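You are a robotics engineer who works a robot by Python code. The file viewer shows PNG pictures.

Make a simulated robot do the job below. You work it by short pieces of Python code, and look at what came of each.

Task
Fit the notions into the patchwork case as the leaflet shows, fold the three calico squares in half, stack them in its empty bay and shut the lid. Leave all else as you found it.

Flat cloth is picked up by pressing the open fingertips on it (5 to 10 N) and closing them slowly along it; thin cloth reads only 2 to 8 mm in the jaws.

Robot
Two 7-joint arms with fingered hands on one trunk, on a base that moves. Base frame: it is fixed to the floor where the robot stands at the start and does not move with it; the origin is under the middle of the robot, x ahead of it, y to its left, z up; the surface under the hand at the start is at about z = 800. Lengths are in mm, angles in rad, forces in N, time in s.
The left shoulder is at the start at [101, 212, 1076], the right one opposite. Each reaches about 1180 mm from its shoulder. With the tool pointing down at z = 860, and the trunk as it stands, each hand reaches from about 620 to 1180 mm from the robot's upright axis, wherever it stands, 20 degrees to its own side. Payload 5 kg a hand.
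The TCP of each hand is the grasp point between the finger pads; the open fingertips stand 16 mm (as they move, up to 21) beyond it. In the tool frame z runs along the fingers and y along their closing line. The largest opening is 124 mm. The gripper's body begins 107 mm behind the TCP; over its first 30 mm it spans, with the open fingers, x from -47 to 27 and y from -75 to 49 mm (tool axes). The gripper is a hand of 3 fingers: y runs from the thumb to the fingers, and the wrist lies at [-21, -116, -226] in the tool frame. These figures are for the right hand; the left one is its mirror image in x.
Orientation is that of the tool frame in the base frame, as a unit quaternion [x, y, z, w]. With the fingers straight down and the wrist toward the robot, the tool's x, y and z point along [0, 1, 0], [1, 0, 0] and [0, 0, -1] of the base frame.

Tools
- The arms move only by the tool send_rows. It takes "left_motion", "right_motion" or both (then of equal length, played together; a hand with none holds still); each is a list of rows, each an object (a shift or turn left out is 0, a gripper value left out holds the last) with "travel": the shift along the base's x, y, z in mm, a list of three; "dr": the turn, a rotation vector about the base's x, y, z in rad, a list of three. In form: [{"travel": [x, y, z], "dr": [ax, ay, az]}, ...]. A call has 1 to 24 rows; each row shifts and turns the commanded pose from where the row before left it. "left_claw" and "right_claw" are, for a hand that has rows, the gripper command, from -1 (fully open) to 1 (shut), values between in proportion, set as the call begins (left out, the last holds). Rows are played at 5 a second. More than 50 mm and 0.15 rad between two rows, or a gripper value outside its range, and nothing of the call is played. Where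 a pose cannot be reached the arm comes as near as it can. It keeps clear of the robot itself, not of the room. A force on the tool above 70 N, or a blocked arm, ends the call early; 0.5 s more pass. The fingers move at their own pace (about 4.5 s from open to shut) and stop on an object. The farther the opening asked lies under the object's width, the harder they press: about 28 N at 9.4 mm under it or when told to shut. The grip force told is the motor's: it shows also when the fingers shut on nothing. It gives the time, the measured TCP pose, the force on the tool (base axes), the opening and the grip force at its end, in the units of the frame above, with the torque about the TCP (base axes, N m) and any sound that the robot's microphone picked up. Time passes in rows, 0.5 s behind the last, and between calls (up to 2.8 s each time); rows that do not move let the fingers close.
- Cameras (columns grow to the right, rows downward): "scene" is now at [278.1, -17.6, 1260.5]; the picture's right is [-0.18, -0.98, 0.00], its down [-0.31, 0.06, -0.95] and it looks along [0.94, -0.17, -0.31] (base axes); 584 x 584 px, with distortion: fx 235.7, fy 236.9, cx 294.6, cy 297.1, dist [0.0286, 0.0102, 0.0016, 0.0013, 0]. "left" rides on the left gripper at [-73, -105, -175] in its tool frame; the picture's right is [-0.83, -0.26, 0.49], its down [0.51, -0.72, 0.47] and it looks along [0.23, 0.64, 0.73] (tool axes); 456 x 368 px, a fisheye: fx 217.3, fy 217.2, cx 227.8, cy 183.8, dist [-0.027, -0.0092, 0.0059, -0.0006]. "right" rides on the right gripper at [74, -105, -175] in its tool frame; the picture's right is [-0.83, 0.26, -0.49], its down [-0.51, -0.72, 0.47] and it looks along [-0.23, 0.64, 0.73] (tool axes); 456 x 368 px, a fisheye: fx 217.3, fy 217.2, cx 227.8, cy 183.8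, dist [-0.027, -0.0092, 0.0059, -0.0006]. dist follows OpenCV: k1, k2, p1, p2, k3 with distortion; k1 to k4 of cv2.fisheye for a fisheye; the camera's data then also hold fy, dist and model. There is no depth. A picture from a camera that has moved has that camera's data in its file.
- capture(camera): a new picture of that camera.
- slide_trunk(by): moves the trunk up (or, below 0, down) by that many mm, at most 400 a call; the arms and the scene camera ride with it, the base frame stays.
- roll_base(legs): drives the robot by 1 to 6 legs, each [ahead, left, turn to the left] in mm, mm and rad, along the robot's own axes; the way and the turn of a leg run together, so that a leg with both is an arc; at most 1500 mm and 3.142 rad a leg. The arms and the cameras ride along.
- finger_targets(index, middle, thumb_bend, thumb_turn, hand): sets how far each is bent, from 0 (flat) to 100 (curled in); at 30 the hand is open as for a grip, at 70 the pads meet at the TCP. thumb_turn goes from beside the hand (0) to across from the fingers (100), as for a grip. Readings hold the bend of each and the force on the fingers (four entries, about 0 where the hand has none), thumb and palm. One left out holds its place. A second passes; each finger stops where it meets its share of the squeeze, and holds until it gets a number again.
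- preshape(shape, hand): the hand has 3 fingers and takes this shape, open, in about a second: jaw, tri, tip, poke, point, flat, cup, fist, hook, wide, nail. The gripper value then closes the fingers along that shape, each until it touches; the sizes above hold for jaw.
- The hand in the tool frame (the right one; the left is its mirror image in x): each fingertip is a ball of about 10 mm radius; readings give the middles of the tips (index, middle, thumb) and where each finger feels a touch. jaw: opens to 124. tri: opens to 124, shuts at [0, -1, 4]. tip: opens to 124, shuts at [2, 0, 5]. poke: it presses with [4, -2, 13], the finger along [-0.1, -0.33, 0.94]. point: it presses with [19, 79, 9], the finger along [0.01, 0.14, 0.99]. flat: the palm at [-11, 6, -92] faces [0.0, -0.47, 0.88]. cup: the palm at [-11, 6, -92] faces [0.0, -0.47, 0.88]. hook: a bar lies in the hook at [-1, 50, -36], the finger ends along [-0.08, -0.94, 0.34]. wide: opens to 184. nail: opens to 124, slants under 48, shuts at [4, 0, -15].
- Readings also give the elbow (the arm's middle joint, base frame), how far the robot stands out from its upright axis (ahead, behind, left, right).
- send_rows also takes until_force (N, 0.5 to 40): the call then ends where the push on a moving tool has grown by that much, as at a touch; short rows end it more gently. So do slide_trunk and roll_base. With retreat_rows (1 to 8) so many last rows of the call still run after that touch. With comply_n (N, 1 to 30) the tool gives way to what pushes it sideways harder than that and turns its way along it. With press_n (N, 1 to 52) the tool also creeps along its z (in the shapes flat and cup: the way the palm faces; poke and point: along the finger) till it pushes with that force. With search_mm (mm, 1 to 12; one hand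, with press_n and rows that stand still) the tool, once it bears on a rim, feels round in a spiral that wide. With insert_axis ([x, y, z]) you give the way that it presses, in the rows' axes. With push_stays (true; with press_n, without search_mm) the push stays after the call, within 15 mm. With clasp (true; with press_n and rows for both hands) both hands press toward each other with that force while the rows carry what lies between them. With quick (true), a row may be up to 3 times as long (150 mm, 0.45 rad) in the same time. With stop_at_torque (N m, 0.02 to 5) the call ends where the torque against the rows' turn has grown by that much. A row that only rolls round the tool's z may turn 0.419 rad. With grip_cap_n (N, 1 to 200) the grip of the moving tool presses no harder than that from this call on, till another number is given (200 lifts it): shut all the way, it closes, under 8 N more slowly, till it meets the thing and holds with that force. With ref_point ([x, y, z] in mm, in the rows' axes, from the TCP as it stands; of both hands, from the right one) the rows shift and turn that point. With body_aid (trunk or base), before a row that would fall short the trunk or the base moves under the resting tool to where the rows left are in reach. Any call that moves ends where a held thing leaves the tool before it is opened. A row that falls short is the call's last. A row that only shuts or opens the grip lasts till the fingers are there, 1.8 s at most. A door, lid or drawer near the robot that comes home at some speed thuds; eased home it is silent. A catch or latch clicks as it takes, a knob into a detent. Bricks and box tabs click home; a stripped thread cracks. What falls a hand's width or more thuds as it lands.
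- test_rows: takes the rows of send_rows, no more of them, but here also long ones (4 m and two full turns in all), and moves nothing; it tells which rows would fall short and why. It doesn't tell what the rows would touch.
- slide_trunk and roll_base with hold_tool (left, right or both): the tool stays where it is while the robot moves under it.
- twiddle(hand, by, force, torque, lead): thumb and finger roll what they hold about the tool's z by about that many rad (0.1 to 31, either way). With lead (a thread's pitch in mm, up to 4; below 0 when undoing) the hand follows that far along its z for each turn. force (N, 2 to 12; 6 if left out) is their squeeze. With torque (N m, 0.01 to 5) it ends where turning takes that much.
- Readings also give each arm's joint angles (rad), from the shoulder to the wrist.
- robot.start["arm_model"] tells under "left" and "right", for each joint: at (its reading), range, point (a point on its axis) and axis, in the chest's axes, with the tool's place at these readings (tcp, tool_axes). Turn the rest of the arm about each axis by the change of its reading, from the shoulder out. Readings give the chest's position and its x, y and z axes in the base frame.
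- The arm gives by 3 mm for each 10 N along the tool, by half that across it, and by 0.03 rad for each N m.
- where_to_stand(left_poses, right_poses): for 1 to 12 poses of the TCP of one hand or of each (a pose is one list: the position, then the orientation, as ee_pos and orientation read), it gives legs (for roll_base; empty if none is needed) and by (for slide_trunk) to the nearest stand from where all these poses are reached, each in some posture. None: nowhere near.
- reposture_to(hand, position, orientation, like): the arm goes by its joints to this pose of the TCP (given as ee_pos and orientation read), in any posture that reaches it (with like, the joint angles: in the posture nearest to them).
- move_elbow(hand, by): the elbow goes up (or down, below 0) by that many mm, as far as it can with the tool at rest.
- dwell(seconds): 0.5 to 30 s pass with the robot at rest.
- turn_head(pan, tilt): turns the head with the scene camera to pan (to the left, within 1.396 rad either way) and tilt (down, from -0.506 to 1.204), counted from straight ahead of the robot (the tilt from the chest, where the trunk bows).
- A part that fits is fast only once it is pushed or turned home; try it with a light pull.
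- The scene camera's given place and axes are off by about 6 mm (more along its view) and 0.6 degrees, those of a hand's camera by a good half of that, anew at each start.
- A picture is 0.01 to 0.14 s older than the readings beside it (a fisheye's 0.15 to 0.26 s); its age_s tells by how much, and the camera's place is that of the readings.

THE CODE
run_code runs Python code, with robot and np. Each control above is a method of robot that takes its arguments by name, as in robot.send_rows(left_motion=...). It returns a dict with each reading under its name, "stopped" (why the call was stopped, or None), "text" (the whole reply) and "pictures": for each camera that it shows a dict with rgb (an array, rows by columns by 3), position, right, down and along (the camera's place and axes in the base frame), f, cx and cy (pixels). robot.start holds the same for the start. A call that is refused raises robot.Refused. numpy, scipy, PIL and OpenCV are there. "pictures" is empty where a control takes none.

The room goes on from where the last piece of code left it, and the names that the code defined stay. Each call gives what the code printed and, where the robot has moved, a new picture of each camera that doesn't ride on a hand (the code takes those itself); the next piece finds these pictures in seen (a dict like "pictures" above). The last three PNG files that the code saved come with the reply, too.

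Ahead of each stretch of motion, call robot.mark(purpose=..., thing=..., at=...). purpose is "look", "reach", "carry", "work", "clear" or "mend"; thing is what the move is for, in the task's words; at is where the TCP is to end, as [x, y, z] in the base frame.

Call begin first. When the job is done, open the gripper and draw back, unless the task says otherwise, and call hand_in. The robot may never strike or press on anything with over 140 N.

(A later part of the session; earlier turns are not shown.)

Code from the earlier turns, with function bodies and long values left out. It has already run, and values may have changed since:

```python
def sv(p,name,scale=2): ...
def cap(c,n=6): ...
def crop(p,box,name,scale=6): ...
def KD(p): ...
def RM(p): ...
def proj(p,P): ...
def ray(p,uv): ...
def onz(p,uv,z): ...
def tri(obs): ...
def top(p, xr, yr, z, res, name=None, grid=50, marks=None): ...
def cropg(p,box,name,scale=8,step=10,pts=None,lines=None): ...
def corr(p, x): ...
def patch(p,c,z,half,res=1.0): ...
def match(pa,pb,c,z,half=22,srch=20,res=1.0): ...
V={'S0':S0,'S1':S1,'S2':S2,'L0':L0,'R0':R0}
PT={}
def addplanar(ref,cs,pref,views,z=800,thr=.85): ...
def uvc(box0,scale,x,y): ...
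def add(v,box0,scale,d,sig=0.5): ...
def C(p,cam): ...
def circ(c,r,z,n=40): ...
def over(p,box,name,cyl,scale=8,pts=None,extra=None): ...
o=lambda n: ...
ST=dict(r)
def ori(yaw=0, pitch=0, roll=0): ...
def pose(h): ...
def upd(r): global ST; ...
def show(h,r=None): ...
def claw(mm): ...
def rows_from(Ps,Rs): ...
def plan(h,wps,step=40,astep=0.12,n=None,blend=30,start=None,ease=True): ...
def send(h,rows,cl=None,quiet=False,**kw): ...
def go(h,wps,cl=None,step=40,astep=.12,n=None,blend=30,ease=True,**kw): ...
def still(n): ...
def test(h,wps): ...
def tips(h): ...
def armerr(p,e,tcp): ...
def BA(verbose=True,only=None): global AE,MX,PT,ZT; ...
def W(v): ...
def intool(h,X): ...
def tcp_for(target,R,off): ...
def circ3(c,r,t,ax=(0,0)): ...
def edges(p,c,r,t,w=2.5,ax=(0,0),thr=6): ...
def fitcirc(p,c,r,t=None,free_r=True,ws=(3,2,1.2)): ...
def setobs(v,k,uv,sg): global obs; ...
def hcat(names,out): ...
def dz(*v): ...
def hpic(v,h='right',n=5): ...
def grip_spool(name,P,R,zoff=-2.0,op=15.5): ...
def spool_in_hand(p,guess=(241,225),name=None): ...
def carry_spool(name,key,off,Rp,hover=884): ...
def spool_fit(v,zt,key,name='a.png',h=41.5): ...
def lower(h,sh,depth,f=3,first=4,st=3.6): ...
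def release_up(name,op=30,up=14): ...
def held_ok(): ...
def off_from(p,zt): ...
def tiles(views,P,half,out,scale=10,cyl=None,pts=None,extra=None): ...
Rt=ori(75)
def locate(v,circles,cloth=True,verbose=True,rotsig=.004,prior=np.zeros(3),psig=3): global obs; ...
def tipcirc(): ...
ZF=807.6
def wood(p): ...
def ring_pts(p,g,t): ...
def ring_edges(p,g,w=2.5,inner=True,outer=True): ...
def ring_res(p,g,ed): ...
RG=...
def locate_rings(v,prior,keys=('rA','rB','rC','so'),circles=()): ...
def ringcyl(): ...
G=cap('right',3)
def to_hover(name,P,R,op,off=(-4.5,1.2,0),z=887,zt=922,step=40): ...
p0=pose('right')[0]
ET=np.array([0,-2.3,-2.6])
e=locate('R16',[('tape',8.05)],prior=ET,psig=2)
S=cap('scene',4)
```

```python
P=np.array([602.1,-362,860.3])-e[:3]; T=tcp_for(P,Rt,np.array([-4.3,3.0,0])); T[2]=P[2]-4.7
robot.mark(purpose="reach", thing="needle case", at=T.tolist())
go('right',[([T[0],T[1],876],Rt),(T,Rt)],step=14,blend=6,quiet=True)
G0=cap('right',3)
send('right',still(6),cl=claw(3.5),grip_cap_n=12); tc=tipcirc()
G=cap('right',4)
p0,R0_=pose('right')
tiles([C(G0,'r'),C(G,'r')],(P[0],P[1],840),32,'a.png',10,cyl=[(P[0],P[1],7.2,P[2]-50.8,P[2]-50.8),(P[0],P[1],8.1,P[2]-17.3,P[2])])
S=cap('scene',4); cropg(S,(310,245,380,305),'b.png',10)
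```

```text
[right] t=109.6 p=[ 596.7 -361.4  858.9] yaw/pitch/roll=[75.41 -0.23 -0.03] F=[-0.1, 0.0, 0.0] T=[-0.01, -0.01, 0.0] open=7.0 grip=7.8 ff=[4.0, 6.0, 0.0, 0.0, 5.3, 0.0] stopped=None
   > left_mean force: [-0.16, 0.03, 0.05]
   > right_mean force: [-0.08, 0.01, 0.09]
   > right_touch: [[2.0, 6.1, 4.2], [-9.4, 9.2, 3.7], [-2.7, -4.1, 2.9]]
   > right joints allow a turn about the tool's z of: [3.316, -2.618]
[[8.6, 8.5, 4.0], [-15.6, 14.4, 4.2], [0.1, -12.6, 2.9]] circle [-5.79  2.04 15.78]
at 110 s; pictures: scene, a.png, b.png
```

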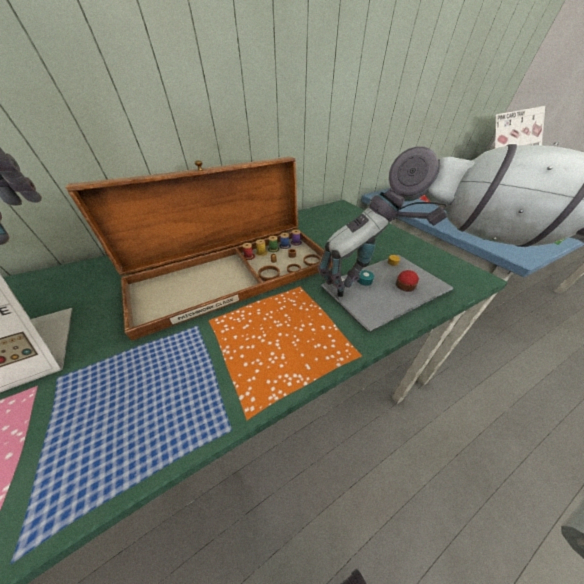

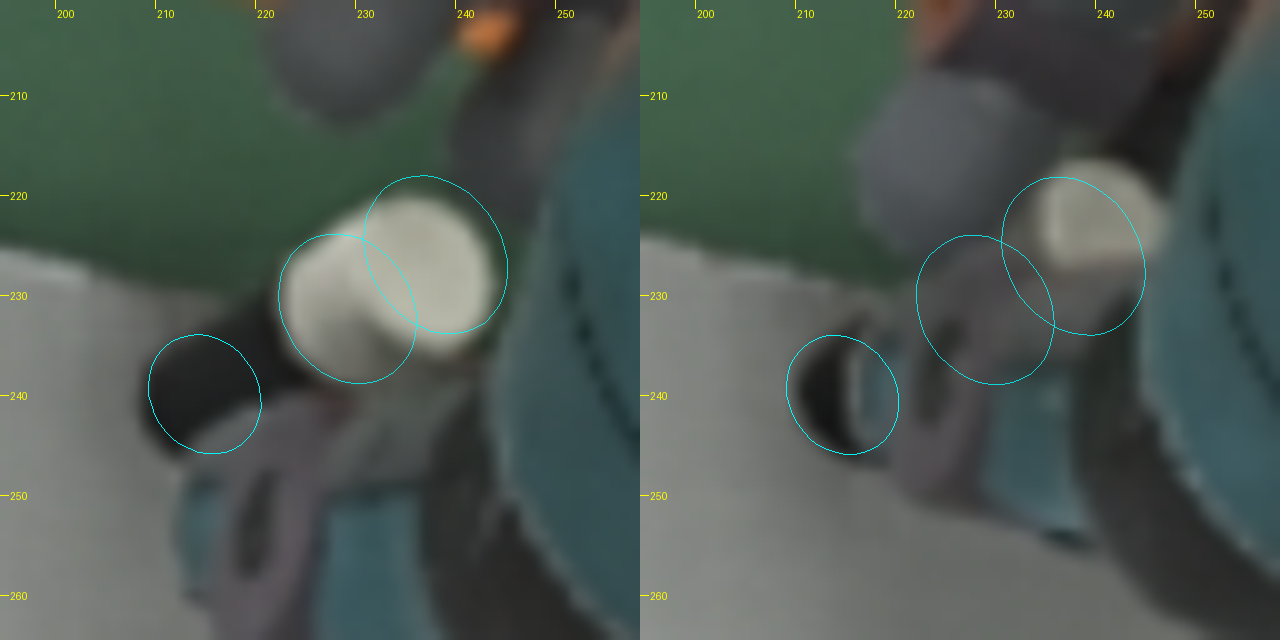

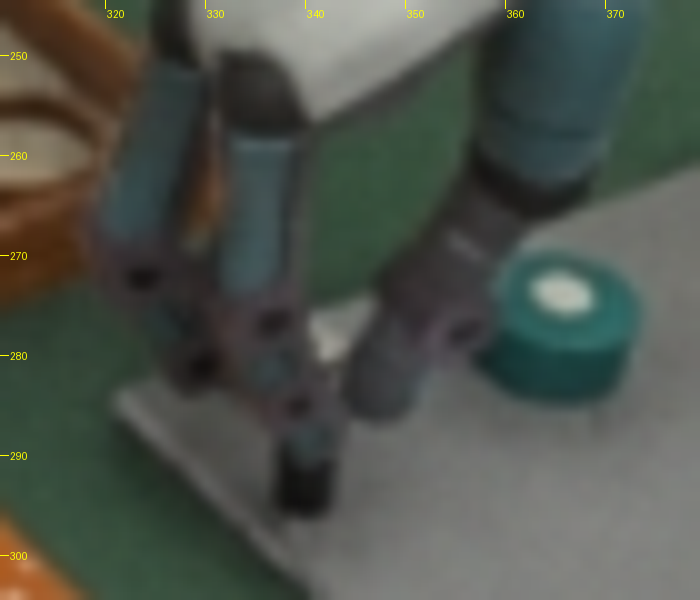

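```python
EC=np.array([-0.1,-2.6,-3.9]); offN=np.array([-5.3,3.5,0])
T=tcp_for(np.array([831.1,-342.4,0])-EC,Rt,offN); T[2]=884
robot.mark(purpose="carry", thing="needle case", at=[T[0],T[1],858])
p0=pose('right')[0]
rows=plan('right',[([p0[0],p0[1],915],Rt),([T[0]-15,T[1]-1,912],Rt),(T,Rt)],blend=30,step=34)+still(1)
send('right',rows); tc=tipcirc(); print(ST['right_elbow'])
hpic('R17'); e=locate_rings('R17',EC,keys=('rA','rB','rC'))
p0,R0_=pose('right'); Xn=p0+e[:3]+R0_.apply(offN)
over(W('R17'),(185,200,265,270),'a.png',[c for c in ringcyl()]+[(Xn[0],Xn[1],7.2,Xn[2]-46.5,Xn[2]-46.5),(Xn[0],Xn[1],8.1,Xn[2]+4.3,Xn[2]+4.3)],12)
S=cap('scene',8); over(C(S,'s'),(270,215,315,265),'b.png',[(831.1,-342.4,13,ZF,823.4),(Xn[0],Xn[1],7.2,Xn[2]-46.5,Xn[2]+4)],16)
```

```text
[right] t=112.2 p=[ 824.7 -342.   883.1] yaw/pitch/roll=[74.94  0.45  0.06] F=[-0.1, -0.1, -0.2] T=[0.02, -0.02, 0.0] open=5.7 grip=8.5 ff=[4.1, 6.5, 0.0, 0.0, 6.5, 0.1] stopped=None
   > right_touch: [[1.5, 5.9, 2.6], [-11.3, 9.7, 3.2], [-1.9, -3.2, 3.4]]
   > right joints allow a turn about the tool's z of: [4.014, -2.094]
[[7.9, 8.4, 4.5], [-16.2, 13.7, 3.9], [0.5, -12.1, 2.7]] circle [-6.16  1.89 15.5 ]
[401.0, -580.0, 1005.0]
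R17 arm err [-2.0217 -2.6602  0.9405 -0.0001 -0.0008 -0.0116] {'rA': 82, 'rB': 93, 'rC': 96} 0.38
at 112 s; pictures: scene, a.png, b.png
```

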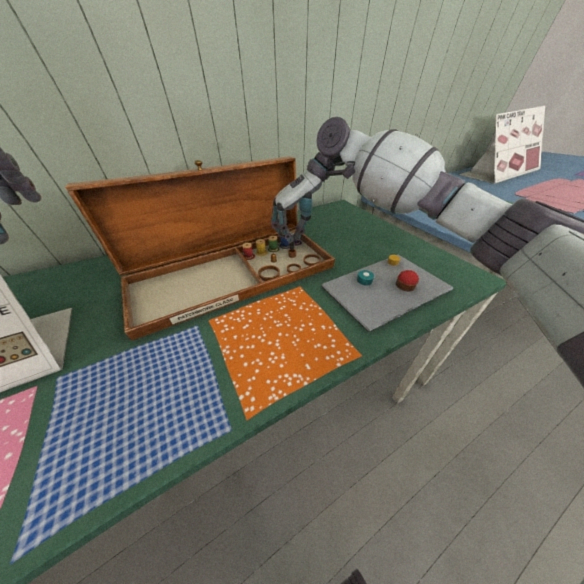

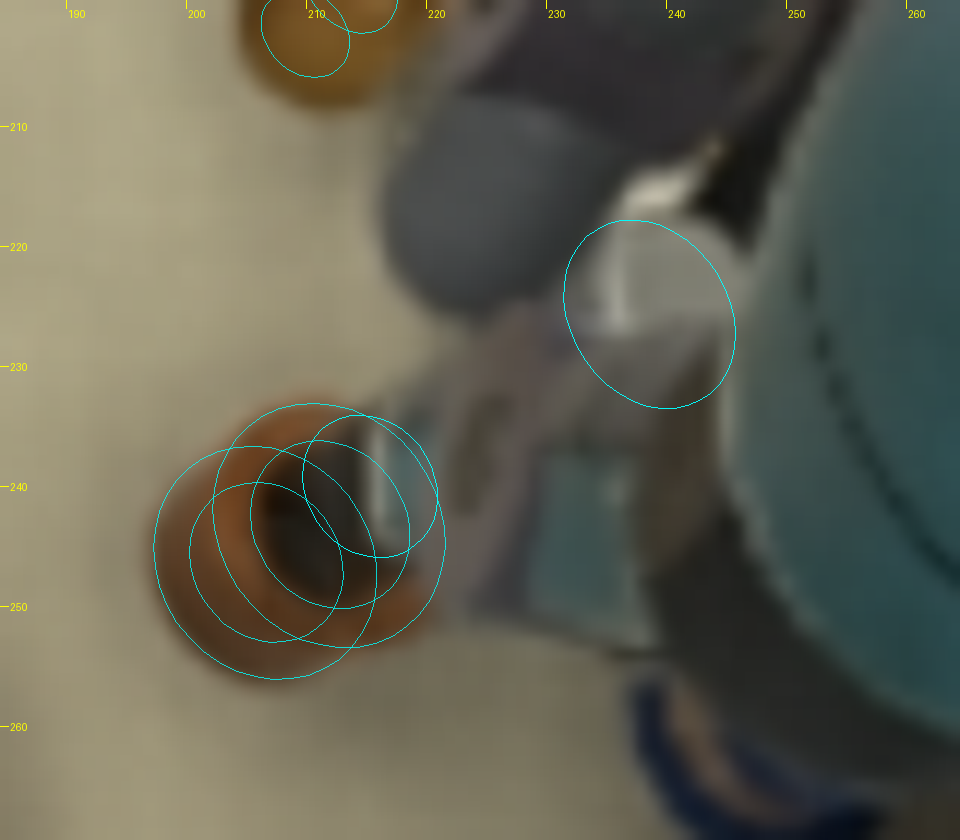

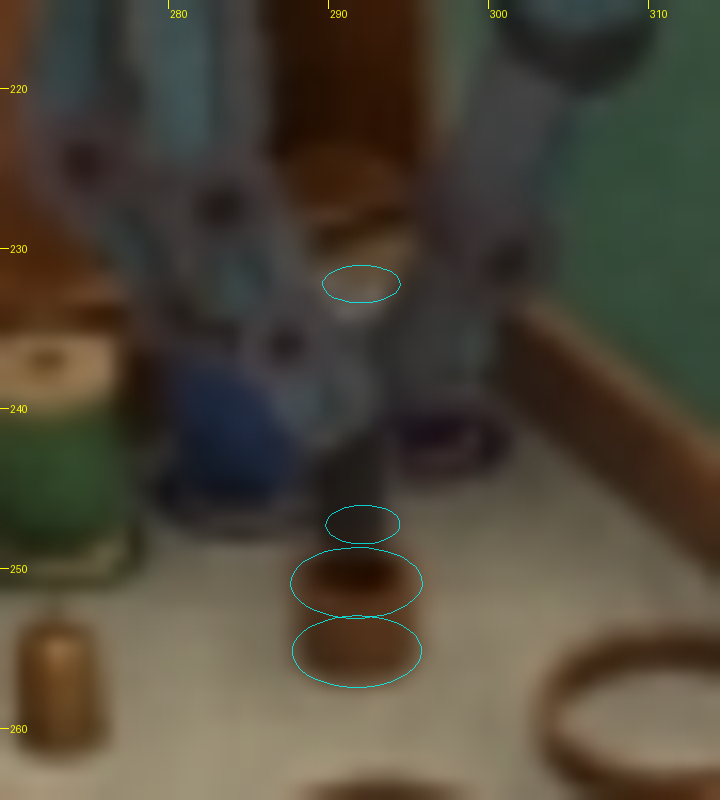

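```python
hpic('R17',n=10); e=locate_rings('R17',EC,keys=('rA','rB','rC')); print(V['R17']['position'],V['R17']['age_s'])
def gam(p,g=.55):
    q=dict(p); q['rgb']=(255*(p['rgb']/255.)**g).astype(np.uint8); return q
p0,R0_=pose('right'); Xn=p0+e[:3]+R0_.apply(offN); print(Xn)
over(gam(W('R17')),(190,205,260,265),'a.png',[(831.1,-342.4,8.9,823.4,823.4),(Xn[0],Xn[1],7.2,Xn[2]-46.5,Xn[2]-46.5),(Xn[0],Xn[1],8.1,Xn[2]+4.3,Xn[2]+4.3)],14)
S=cap('scene',12); over(gam(C(S,'s')),(275,225,310,262),'b.png',[(831.1,-342.4,13,ZF,823.4),(Xn[0],Xn[1],7.2,Xn[2]-46.5,Xn[2]+4)],20)
```

```text
R17 arm err [-2.0019 -2.6648  0.9373  0.0002 -0.0006 -0.0114] {'rA': 82, 'rB': 93, 'rC': 96} 0.37
[ 726.9 -424.9 1057.3] 0.236
[ 828.73 -342.66  884.06]
at 112 s; pictures: a.png, b.png
```

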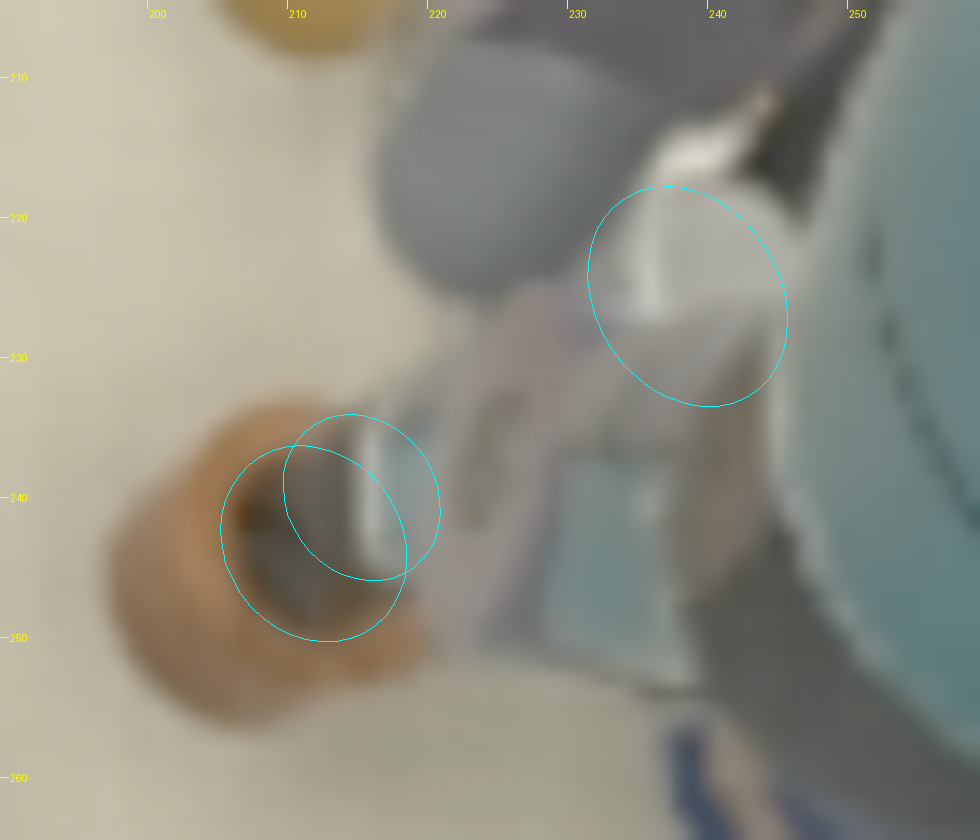

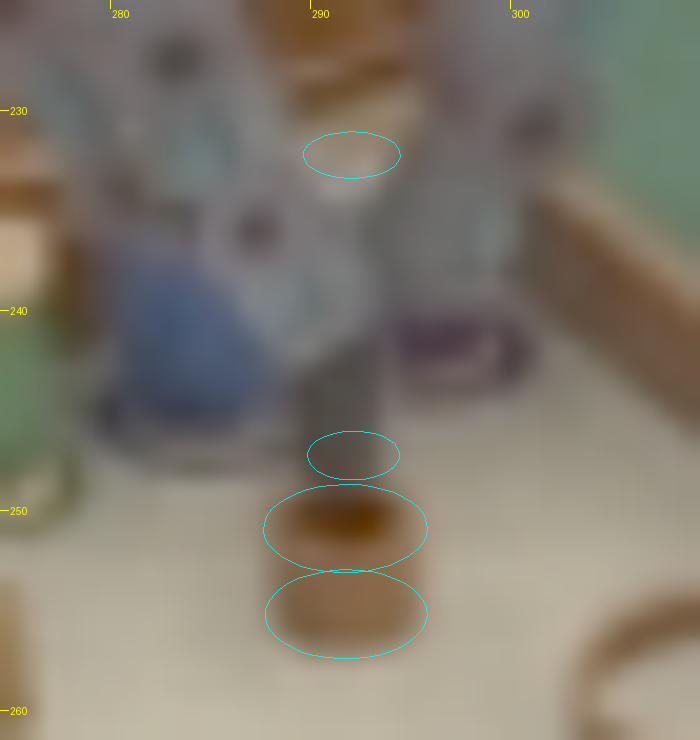

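```python
upd(robot.dwell(seconds=0.5)); show('right')
hpic('R17',n=10); e=locate_rings('R17',EC,keys=('rA','rB','rC','so'))
p0,R0_=pose('right'); Xn=p0+e[:3]+R0_.apply(offN); print(Xn)
over(gam(W('R17')),(190,205,260,265),'a.png',[(831.1,-342.4,8.9,823.4,823.4),(Xn[0],Xn[1],7.2,Xn[2]-46.5,Xn[2]-46.5),(Xn[0],Xn[1],8.1,Xn[2]+4.3,Xn[2]+4.3)],14)
S=cap('scene',12); over(gam(C(S,'s')),(275,225,310,262),'b.png',[(831.1,-342.4,13,ZF,823.4),(Xn[0],Xn[1],7.2,Xn[2]-46.5,Xn[2]+4)],20)
```

```text
[right] t=112.7 p=[ 824.9 -342.1  883.3] yaw/pitch/roll=[74.83  0.45  0.06] F=[-0.1, -0.1, -0.2] T=[0.03, -0.01, 0.0] open=5.5 grip=6.6 ff=[3.9, 6.0, 0.1, 0.1, 4.9, 0.0] stopped=None
R17 arm err [-0.4066 -2.8167 -2.461  -0.0009 -0.0016 -0.0103] {'rA': 83, 'rB': 93, 'rC': 95, 'so': 29} 0.37
[ 830.52 -342.93  880.86]
at 113 s; pictures: scene, a.png, b.png
```

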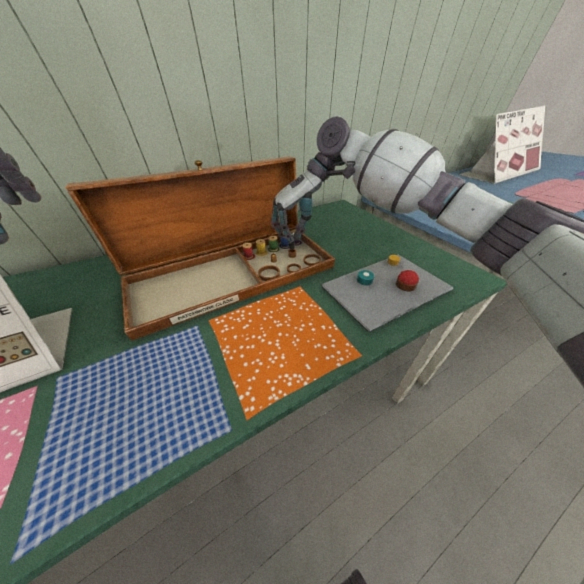

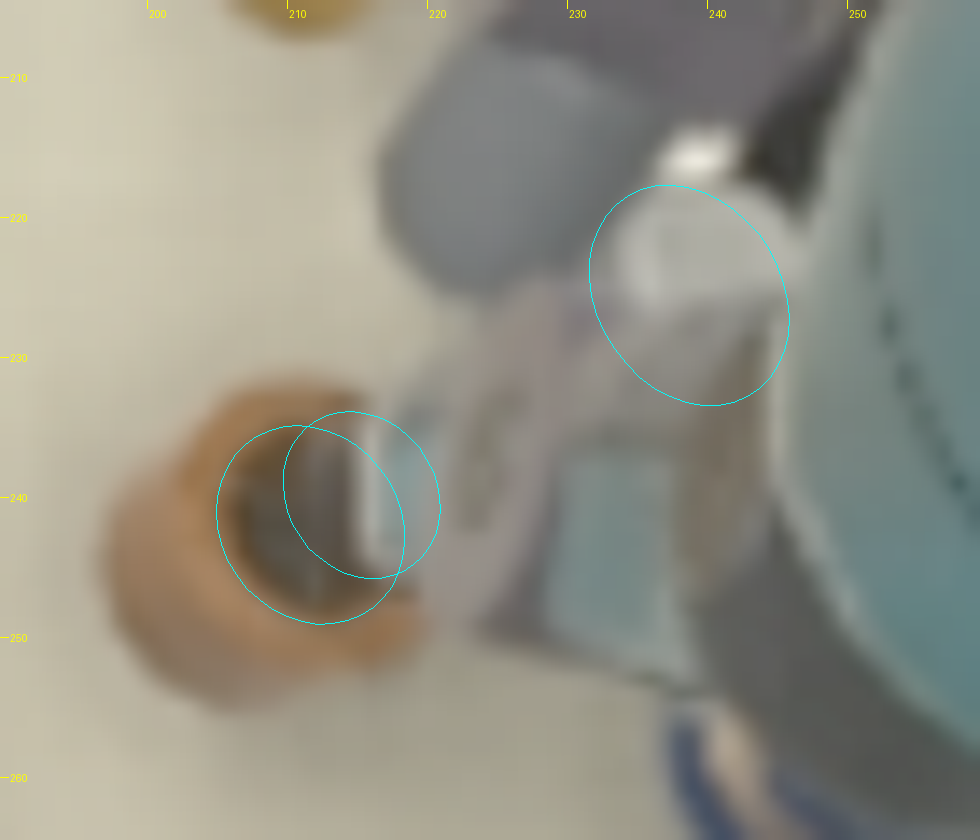

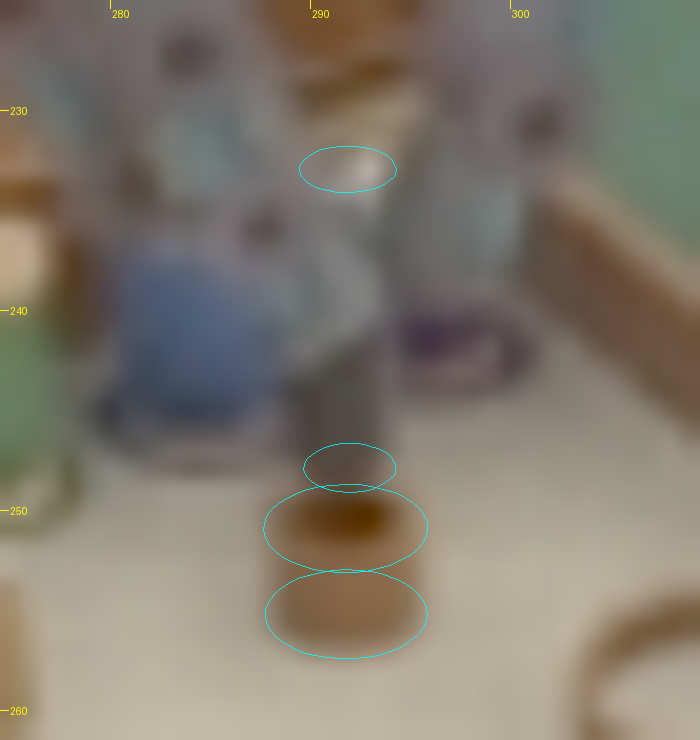

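```python
r=lower('right',np.array([-0.2,-0.2]),31,f=2.5); tc=tipcirc()
G=cap('right',3); cropg(gam(G),(180,190,270,280),'a.png',7)
```

```text
[right] t=115.3 p=[ 824.7 -341.7  857.4] yaw/pitch/roll=[74.83  0.45  0.06] F=[0.0, 0.0, -0.1] T=[0.0, 0.01, 0.01] open=6.5 grip=7.4 ff=[2.5, 6.0, 0.0, 0.0, 5.7, 0.0] stopped=stopped in row 10 (right hand): the force on the tool changed by as much as was asked; the commanded pose now lies on the row's line, as far along as the tool got
   > right_touch: [[0.3, 6.1, 3.9], [-11.3, 9.4, 4.1], [-2.9, -3.0, 4.1]]
   > right joints allow a turn about the tool's z of: [3.84, -2.094]
   > stopped in row 10 (right hand): the force on the tool changed by as much as was asked; the commanded pose now lies on the row's line, as far along as the tool got
[[8.7, 8.2, 4.3], [-16.2, 13.7, 3.9], [0.1, -12.0, 2.9]] circle [-5.64  2.38 15.48]
at 115 s; pictures: scene, a.png
```

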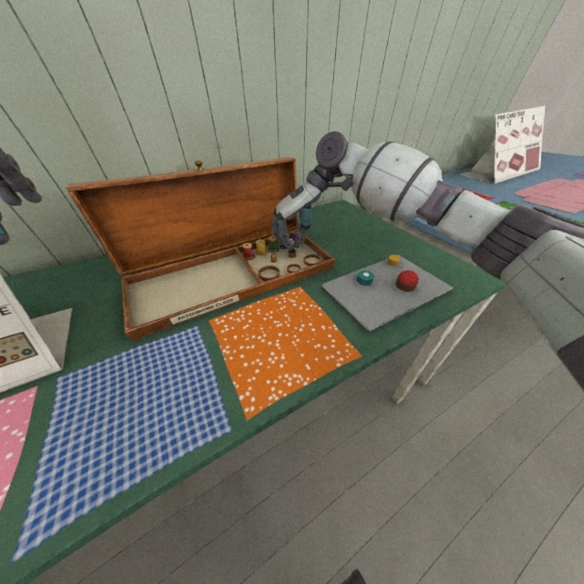

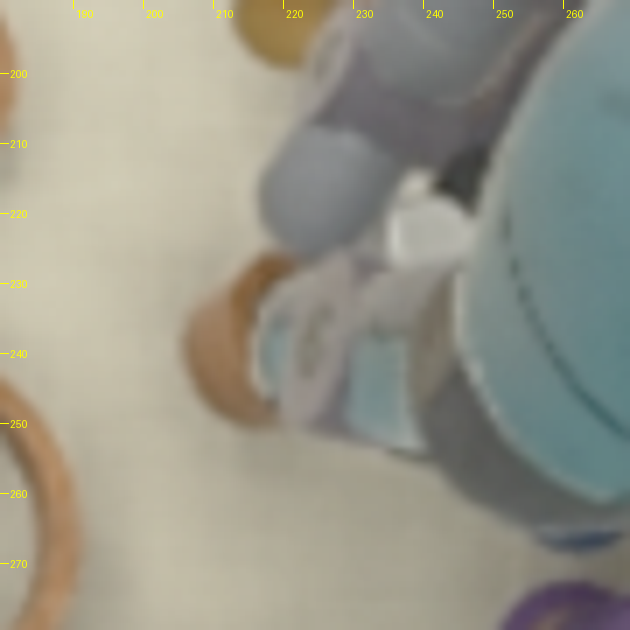

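```python
print(fitcirc(W('R1'),PT['wax'],15))
for v in('R1','R7','R9','R14','R16'): print(v,fitcirc(W(v),[619.8,-459.5,829.5],21,ws=(2.5,1.5,1)))
tiles(['R1','R0','R16'],(645.3,-591.4,820),20,'a.png',10,cyl=[(645.3,-591.4,15,809.5,827.5)])
tiles(['R1','R7','R9','R14'],(619.8,-459.5,820),28,'b.png',6,cyl=[(619.8,-459.5,21,809.5,829.5)])
tiles(['R1','R0','S2','S0'],(550,-540,825),28,'c.png',6,cyl=[(550,-540,25,809.5,827)],pts=[(550,-540,845)])
```

```text
(array([ 645.72, -591.66,  827.74]), np.float64(15.756575707655557), np.float64(0.19308897006380615), 60)
R1 (array([ 619.58, -459.56,  829.5 ]), np.float64(21.529447822660785), np.float64(0.10643060787075077), 59)
R7 (array([ 619.69, -459.97,  829.5 ]), np.float64(21.66337106666764), np.float64(0.23713577305203473), 59)
R9 (array([ 619.81, -459.29,  829.5 ]), np.float64(21.936976744418583), np.float64(0.1683231768661767), 54)
R14 (array([ 619.6 , -459.68,  829.5 ]), np.float64(21.830326499722066), np.float64(0.0893000675986887), 57)
R16 (array([ 619.98, -459.69,  829.5 ]), np.float64(21.94781401968696), np.float64(0.19246817144742462), 58)
at 115 s; pictures: a.png, b.png, c.png
```

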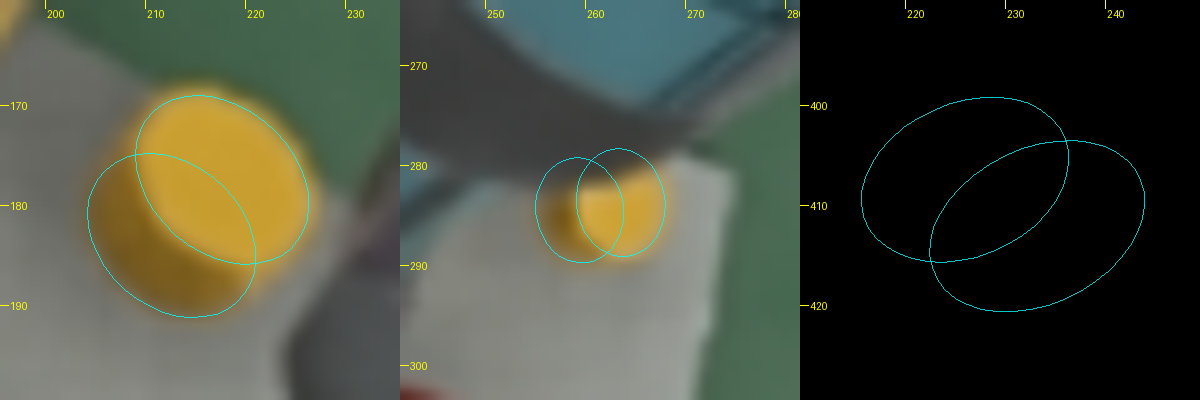

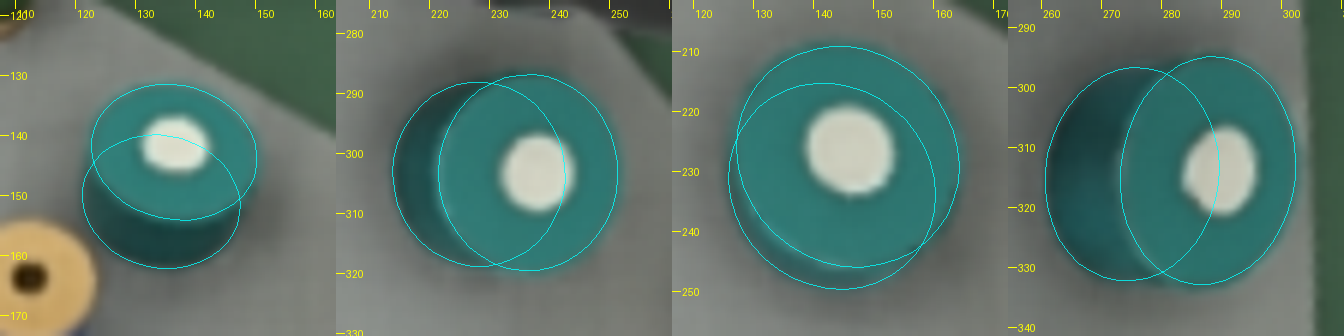

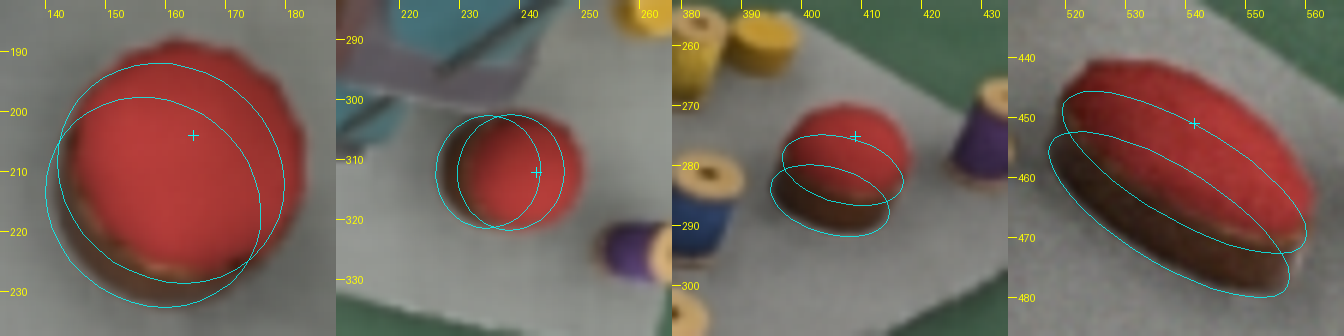

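```python
def to_hover(name,P,R,op,off=(-4.5,1.2,0),z=887,zt=922,step=40):
    T=tcp_for(P,R,np.array(off,float)); T[2]=z
    robot.mark(purpose="reach", thing=name, at=[T[0],T[1],float(P[2])])
    p0,R0_=pose('right'); d=(p0-T)[:2]; d=d/np.linalg.norm(d)*20
    send('right',plan('right',[([p0[0]-2,p0[1],zt],R0_),([T[0]+d[0],T[1]+d[1],zt],R),(T,R)],blend=35,step=step)+still(2),cl=claw(op))
Rw=ori(85); PT['waxc']=np.array([645.6,-591.6,827.5])
t=test('right',[((824,-342,915),Rt),((650,-585,915),Rw),((641,-592,830),Rw),((641,-592,900),Rw),((757,-312,900),Rw),((757,-312,830),Rw)])
if 'every row' in t['text']:
    release_up('needle case',op=22,up=18)
    to_hover('wax',PT['waxc']-ET,Rw,44,off=(-4.5,2.2,0),z=862,zt=915)
    print(ST['right_elbow'])
    hpic('R18'); e=locate('R18',[('tape',8.05)],prior=ET,psig=2)
    a=fitcirc(W('R18'),PT['waxc'],15.5); print(a)
    over(W('R18'),(60,60,400,368),'a.png',[(645.6,-591.6,15.5,809.5,827.5),(551.3,-542,25.5,809.5,829),(619.8,-459.6,21.5,809.5,829.5)],4,pts=tips('right')+e[:3])
```

```text
every row is in reach
right fingertips at the last pose, as now bent (base frame): [[749.0, -304.0, 826.0], [774.0, -300.0, 826.0], [756.0, -325.0, 827.0]]
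[right] t=120.7 p=[ 641.  -591.5  861.9] yaw/pitch/roll=[84.84 -0.1  -0.23] F=[-0.1, 0.0, 0.2] T=[-0.03, -0.01, 0.0] open=42.9 grip=0.0 ff=[0.0, 0.0, 0.0, 0.0, 0.1, 0.0] stopped=None
   > left_mean force: [-0.14, -0.06, 0.04]
   > right_mean force: [0.04, -0.1, -0.07]
   > right joints allow a turn about the tool's z of: [3.142, -1.745]
[212.1, -677.0, 1040.2]
R18 arm err [ 0.142  -3.3496 -2.1889  0.     -0.0018 -0.0064] 22
{'tape': [-0.1, -0.1]}
(array([ 646.26, -592.18,  827.5 ]), np.float64(15.965393489885297), np.float64(0.19130194404318213), 53)
at 121 s; pictures: scene, a.png
```

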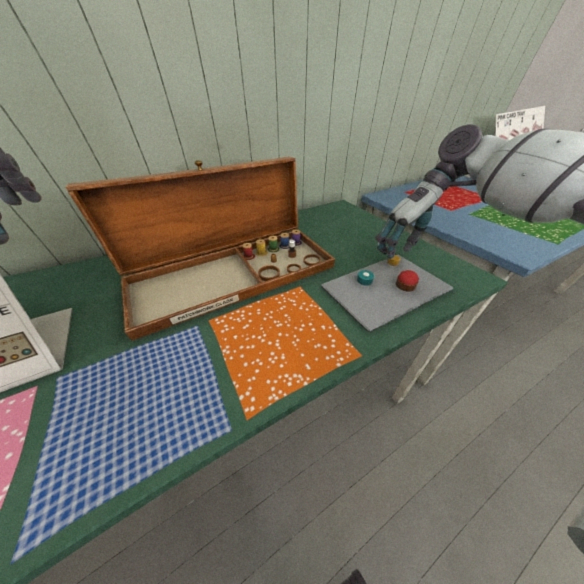

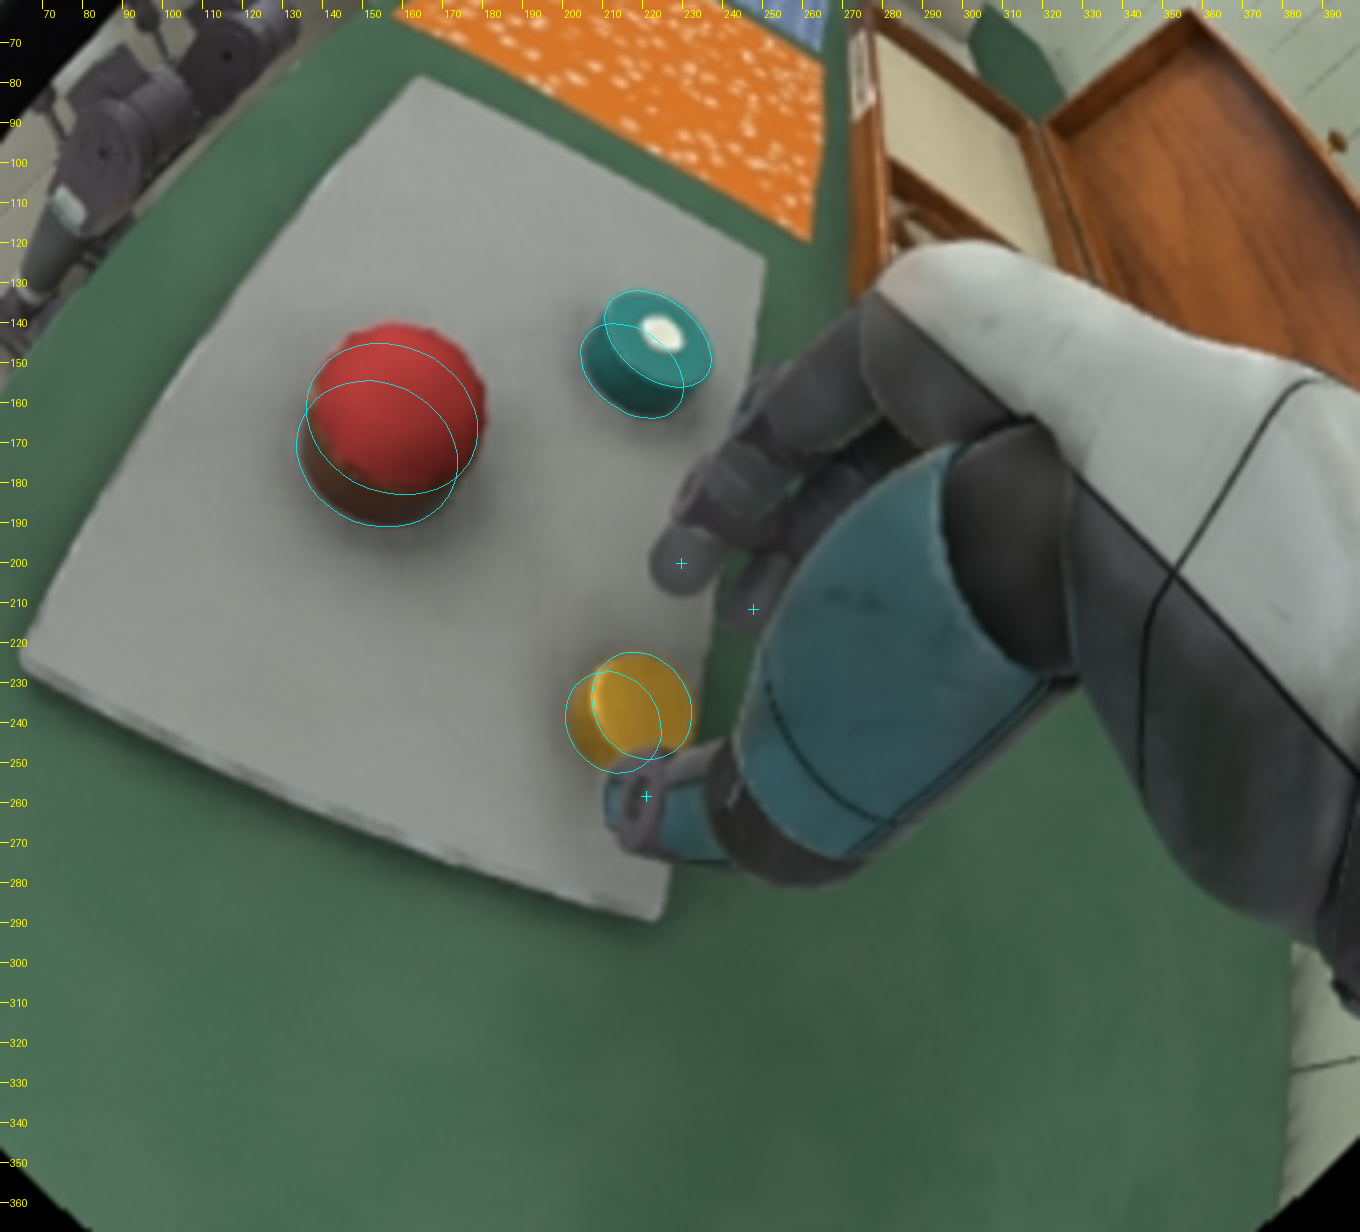

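```python
def grip_low(name,P,R,z,op,off=(-4.5,2.5,0),cap_n=15,n=5):
    T=tcp_for(P,R,np.array(off,float)); T[2]=z
    robot.mark(purpose="reach", thing=name, at=T.tolist())
    p0=pose('right')[0]
    go('right',[([T[0],T[1],(p0[2]+z)/2+6],R),([T[0],T[1],z+5],R)],step=14,blend=6,quiet=True)
    p0=pose('right')[0]
    r=send('right',[{'travel':((T-p0)/2).tolist(),'dr':[0,0,0]}]*2,until_force=3)
    send('right',(dz(0.8) if r['stopped'] else [])+still(n),cl=claw(op),grip_cap_n=cap_n)
    return tipcirc()
tc=grip_low('wax',np.array([646,-591.9,0])-e[:3],Rw,830.2,20.5)
G=cap('right',4); p0,R0_=pose('right')
a=fitcirc(C(G,'r'),p0+R0_.apply([tc[0],tc[1],0.5]),15.7,free_r=False); print(a,intool('right',a[0]))
over(C(G,'r'),(190,190,270,270),'a.png',[(a[0][0],a[0][1],15.7,a[0][2]-18,a[0][2])],9)
```

```text
[right] t=122.3 p=[ 641.2 -590.9  830.8] yaw/pitch/roll=[85.3  -0.11 -0.12] F=[0.0, 0.0, 0.5] T=[0.0, 0.01, 0.01] open=42.9 grip=0.0 ff=[0.4, 0.1, 0.0, 0.0, 0.0, 0.1] stopped=None
   > right_touch: [[14.0, 32.3, 18.0], -, -]
   > right joints allow a turn about the tool's z of: [3.142, -1.745]
[right] t=124.6 p=[ 641.1 -590.6  830.7] yaw/pitch/roll=[85.3  -0.11 -0.12] F=[0.1, 0.1, 1.1] T=[0.01, 0.01, -0.01] open=23.4 grip=8.5 ff=[6.9, 1.8, 0.0, 0.0, 7.7, 0.0] stopped=None
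   > left_mean force: [-0.14, -0.2, 0.04]
   > right_mean force: [-0.03, 0.07, 0.8]
   > right_touch: [[7.3, 13.5, 5.5], [-11.9, 12.8, 4.4], [-0.8, -15.0, 3.1]]
   > right joints allow a turn about the tool's z of: [3.142, -1.745]
[[9.2, 20.2, 5.5], [-16.1, 20.0, 3.8], [-0.1, -24.2, 3.2]] circle [-3.29 -0.36 24.05]
(array([ 646.27, -587.63,  830.21]), 15.7, np.float64(0.18058535252769714), 43) [-4.91  3.38  0.5 ]
at 125 s; pictures: scene, a.png
```

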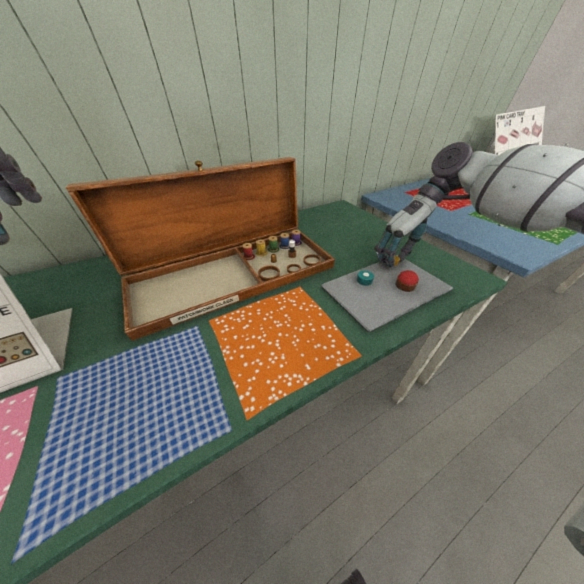

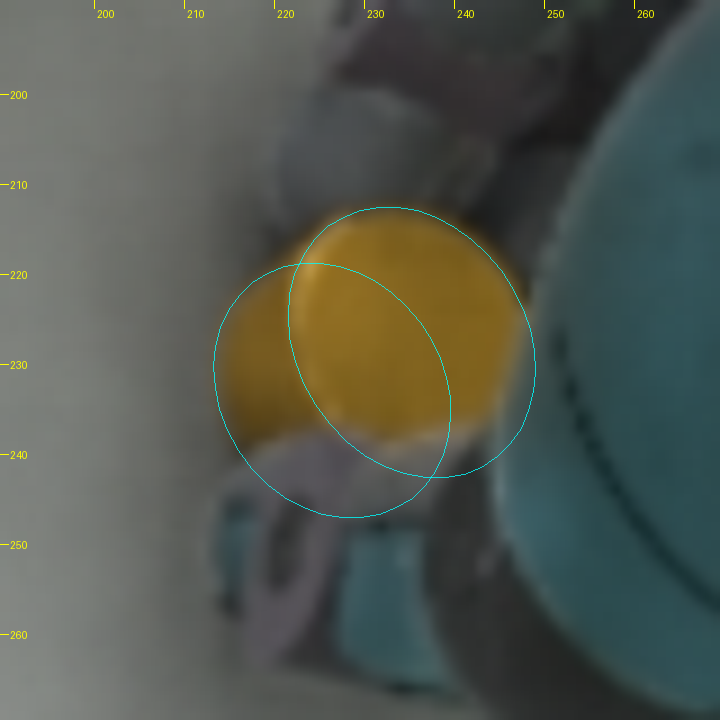

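```python
def carry_ring(name,key,off,R,hover=850,zt=900,via=None):
    T=tcp_for(np.r_[RG[key][:2],0]-EC,R,np.array([off[0],off[1],0])); T[2]=hover
    robot.mark(purpose="carry", thing=name, at=[T[0],T[1],833])
    p0,R0_=pose('right')
    send('right',plan('right',[([p0[0],p0[1],zt],R0_),([T[0]-10,T[1]-5,zt],R),(T,R)],blend=30,step=34)+still(2)); print(ST['right_elbow']); return tipcirc()
def aim(v,key,rad,h,ztop,keys,guess,t=None):
    hpic(v); e=locate_rings(v,EC,keys=keys); p0,R0_=pose('right')
    a=fitcirc(C(V[v],'r'),p0+R0_.apply([guess[0],guess[1],ztop]),rad,t=t,free_r=False); print(a,intool('right',a[0]))
    X=a[0]+e[:3]; sh=RG[key][:2]-X[:2]; print('top',X,'shift',sh)
    over(W(v),(165,180,285,290),'a.png',ringcyl()+[(X[0],X[1],rad,X[2]-h,X[2])],9)
    return sh
EC=np.array([-0.3,-2.8,-2.8])
carry_ring('wax','rB',(-4.5,2.8),Rw)
sh=aim('R19','rB',15.7,18,-0.3,('rA','rB','rC'),(-4.5,2.8))
```

```text
[right] t=127.9 p=[ 758.  -310.5  849.7] yaw/pitch/roll=[84.84  0.1   0.23] F=[-0.1, -0.1, -0.1] T=[0.01, -0.01, 0.0] open=23.4 grip=8.6 ff=[5.9, 1.8, 0.0, 0.0, 7.6, 0.0] stopped=None
   > left_mean force: [0.17, 0.13, -0.12]
   > right_mean force: [0.08, -0.17, -0.44]
   > right_touch: [[6.2, 13.0, 5.3], [-11.9, 12.5, 4.3], [-1.2, -14.7, 2.7]]
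   > right joints allow a turn about the tool's z of: [3.665, -2.094]
[370.2, -599.9, 992.1]
[[9.2, 20.2, 5.5], [-16.1, 20.0, 3.8], [-0.1, -24.2, 3.2]] circle [-3.29 -0.36 24.05]
R19 arm err [-1.0043 -2.6093 -3.4821  0.0004 -0.0004 -0.0093] {'rA': 31, 'rB': 36, 'rC': 94} 0.31
(array([ 762.73, -308.07,  849.99]), 15.7, np.float64(0.11775044265137605), 42) [-4.49  2.84 -0.3 ]
top [ 761.73 -310.68  846.5 ] shift [ 0.26 -0.53]
at 128 s; pictures: scene, a.png
```

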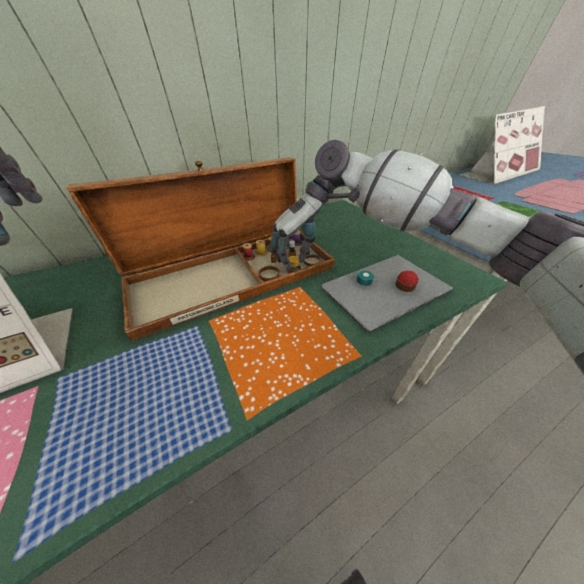

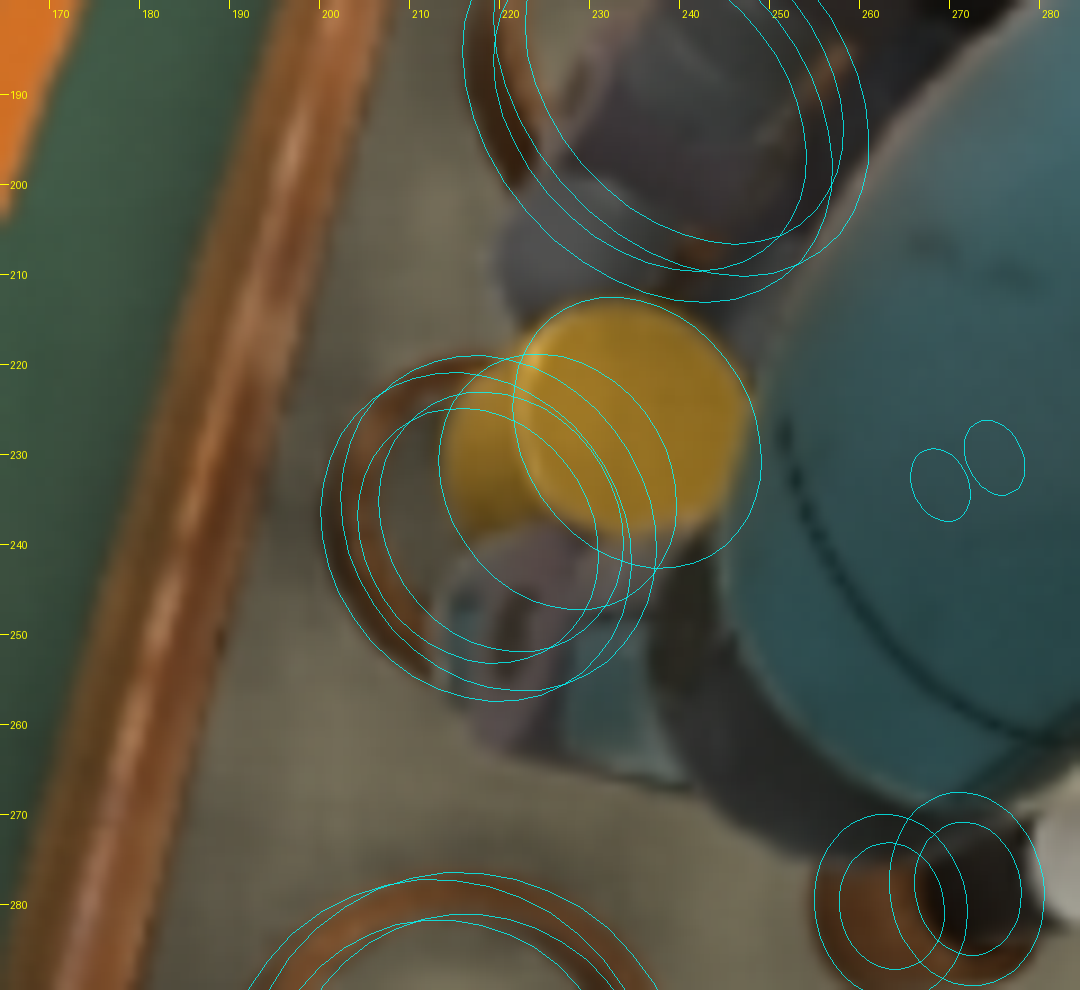

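```python
r=lower('right',sh,24,f=3,st=3.0); tc=tipcirc()
G=cap('right',3); cropg(gam(G,.7),(180,190,270,280),'a.png',9)
```

```text
[right] t=130.0 p=[ 757.6 -310.4  835.4] yaw/pitch/roll=[84.73  0.22  0.24] F=[0.5, -0.6, 0.8] T=[0.04, 0.0, 0.0] open=23.7 grip=9.4 ff=[6.1, 2.6, 0.0, 0.0, 7.7, 0.0] stopped=stopped in row 8 (right hand): the force on the tool changed by as much as was asked; the commanded pose now lies on the row's line, as far along as the tool got
   > right_touch: [[6.8, 13.2, 4.2], [-10.6, 14.2, 7.7], [-1.9, -15.0, 2.5]]
   > right joints allow a turn about the tool's z of: [3.665, -2.094]
   > stopped in row 8 (right hand): the force on the tool changed by as much as was asked; the commanded pose now lies on the row's line, as far along as the tool got
[[9.2, 20.2, 5.5], [-16.1, 20.0, 3.8], [-0.1, -24.2, 3.2]] circle [-3.29 -0.36 24.05]
at 130 s; pictures: scene, a.png
```

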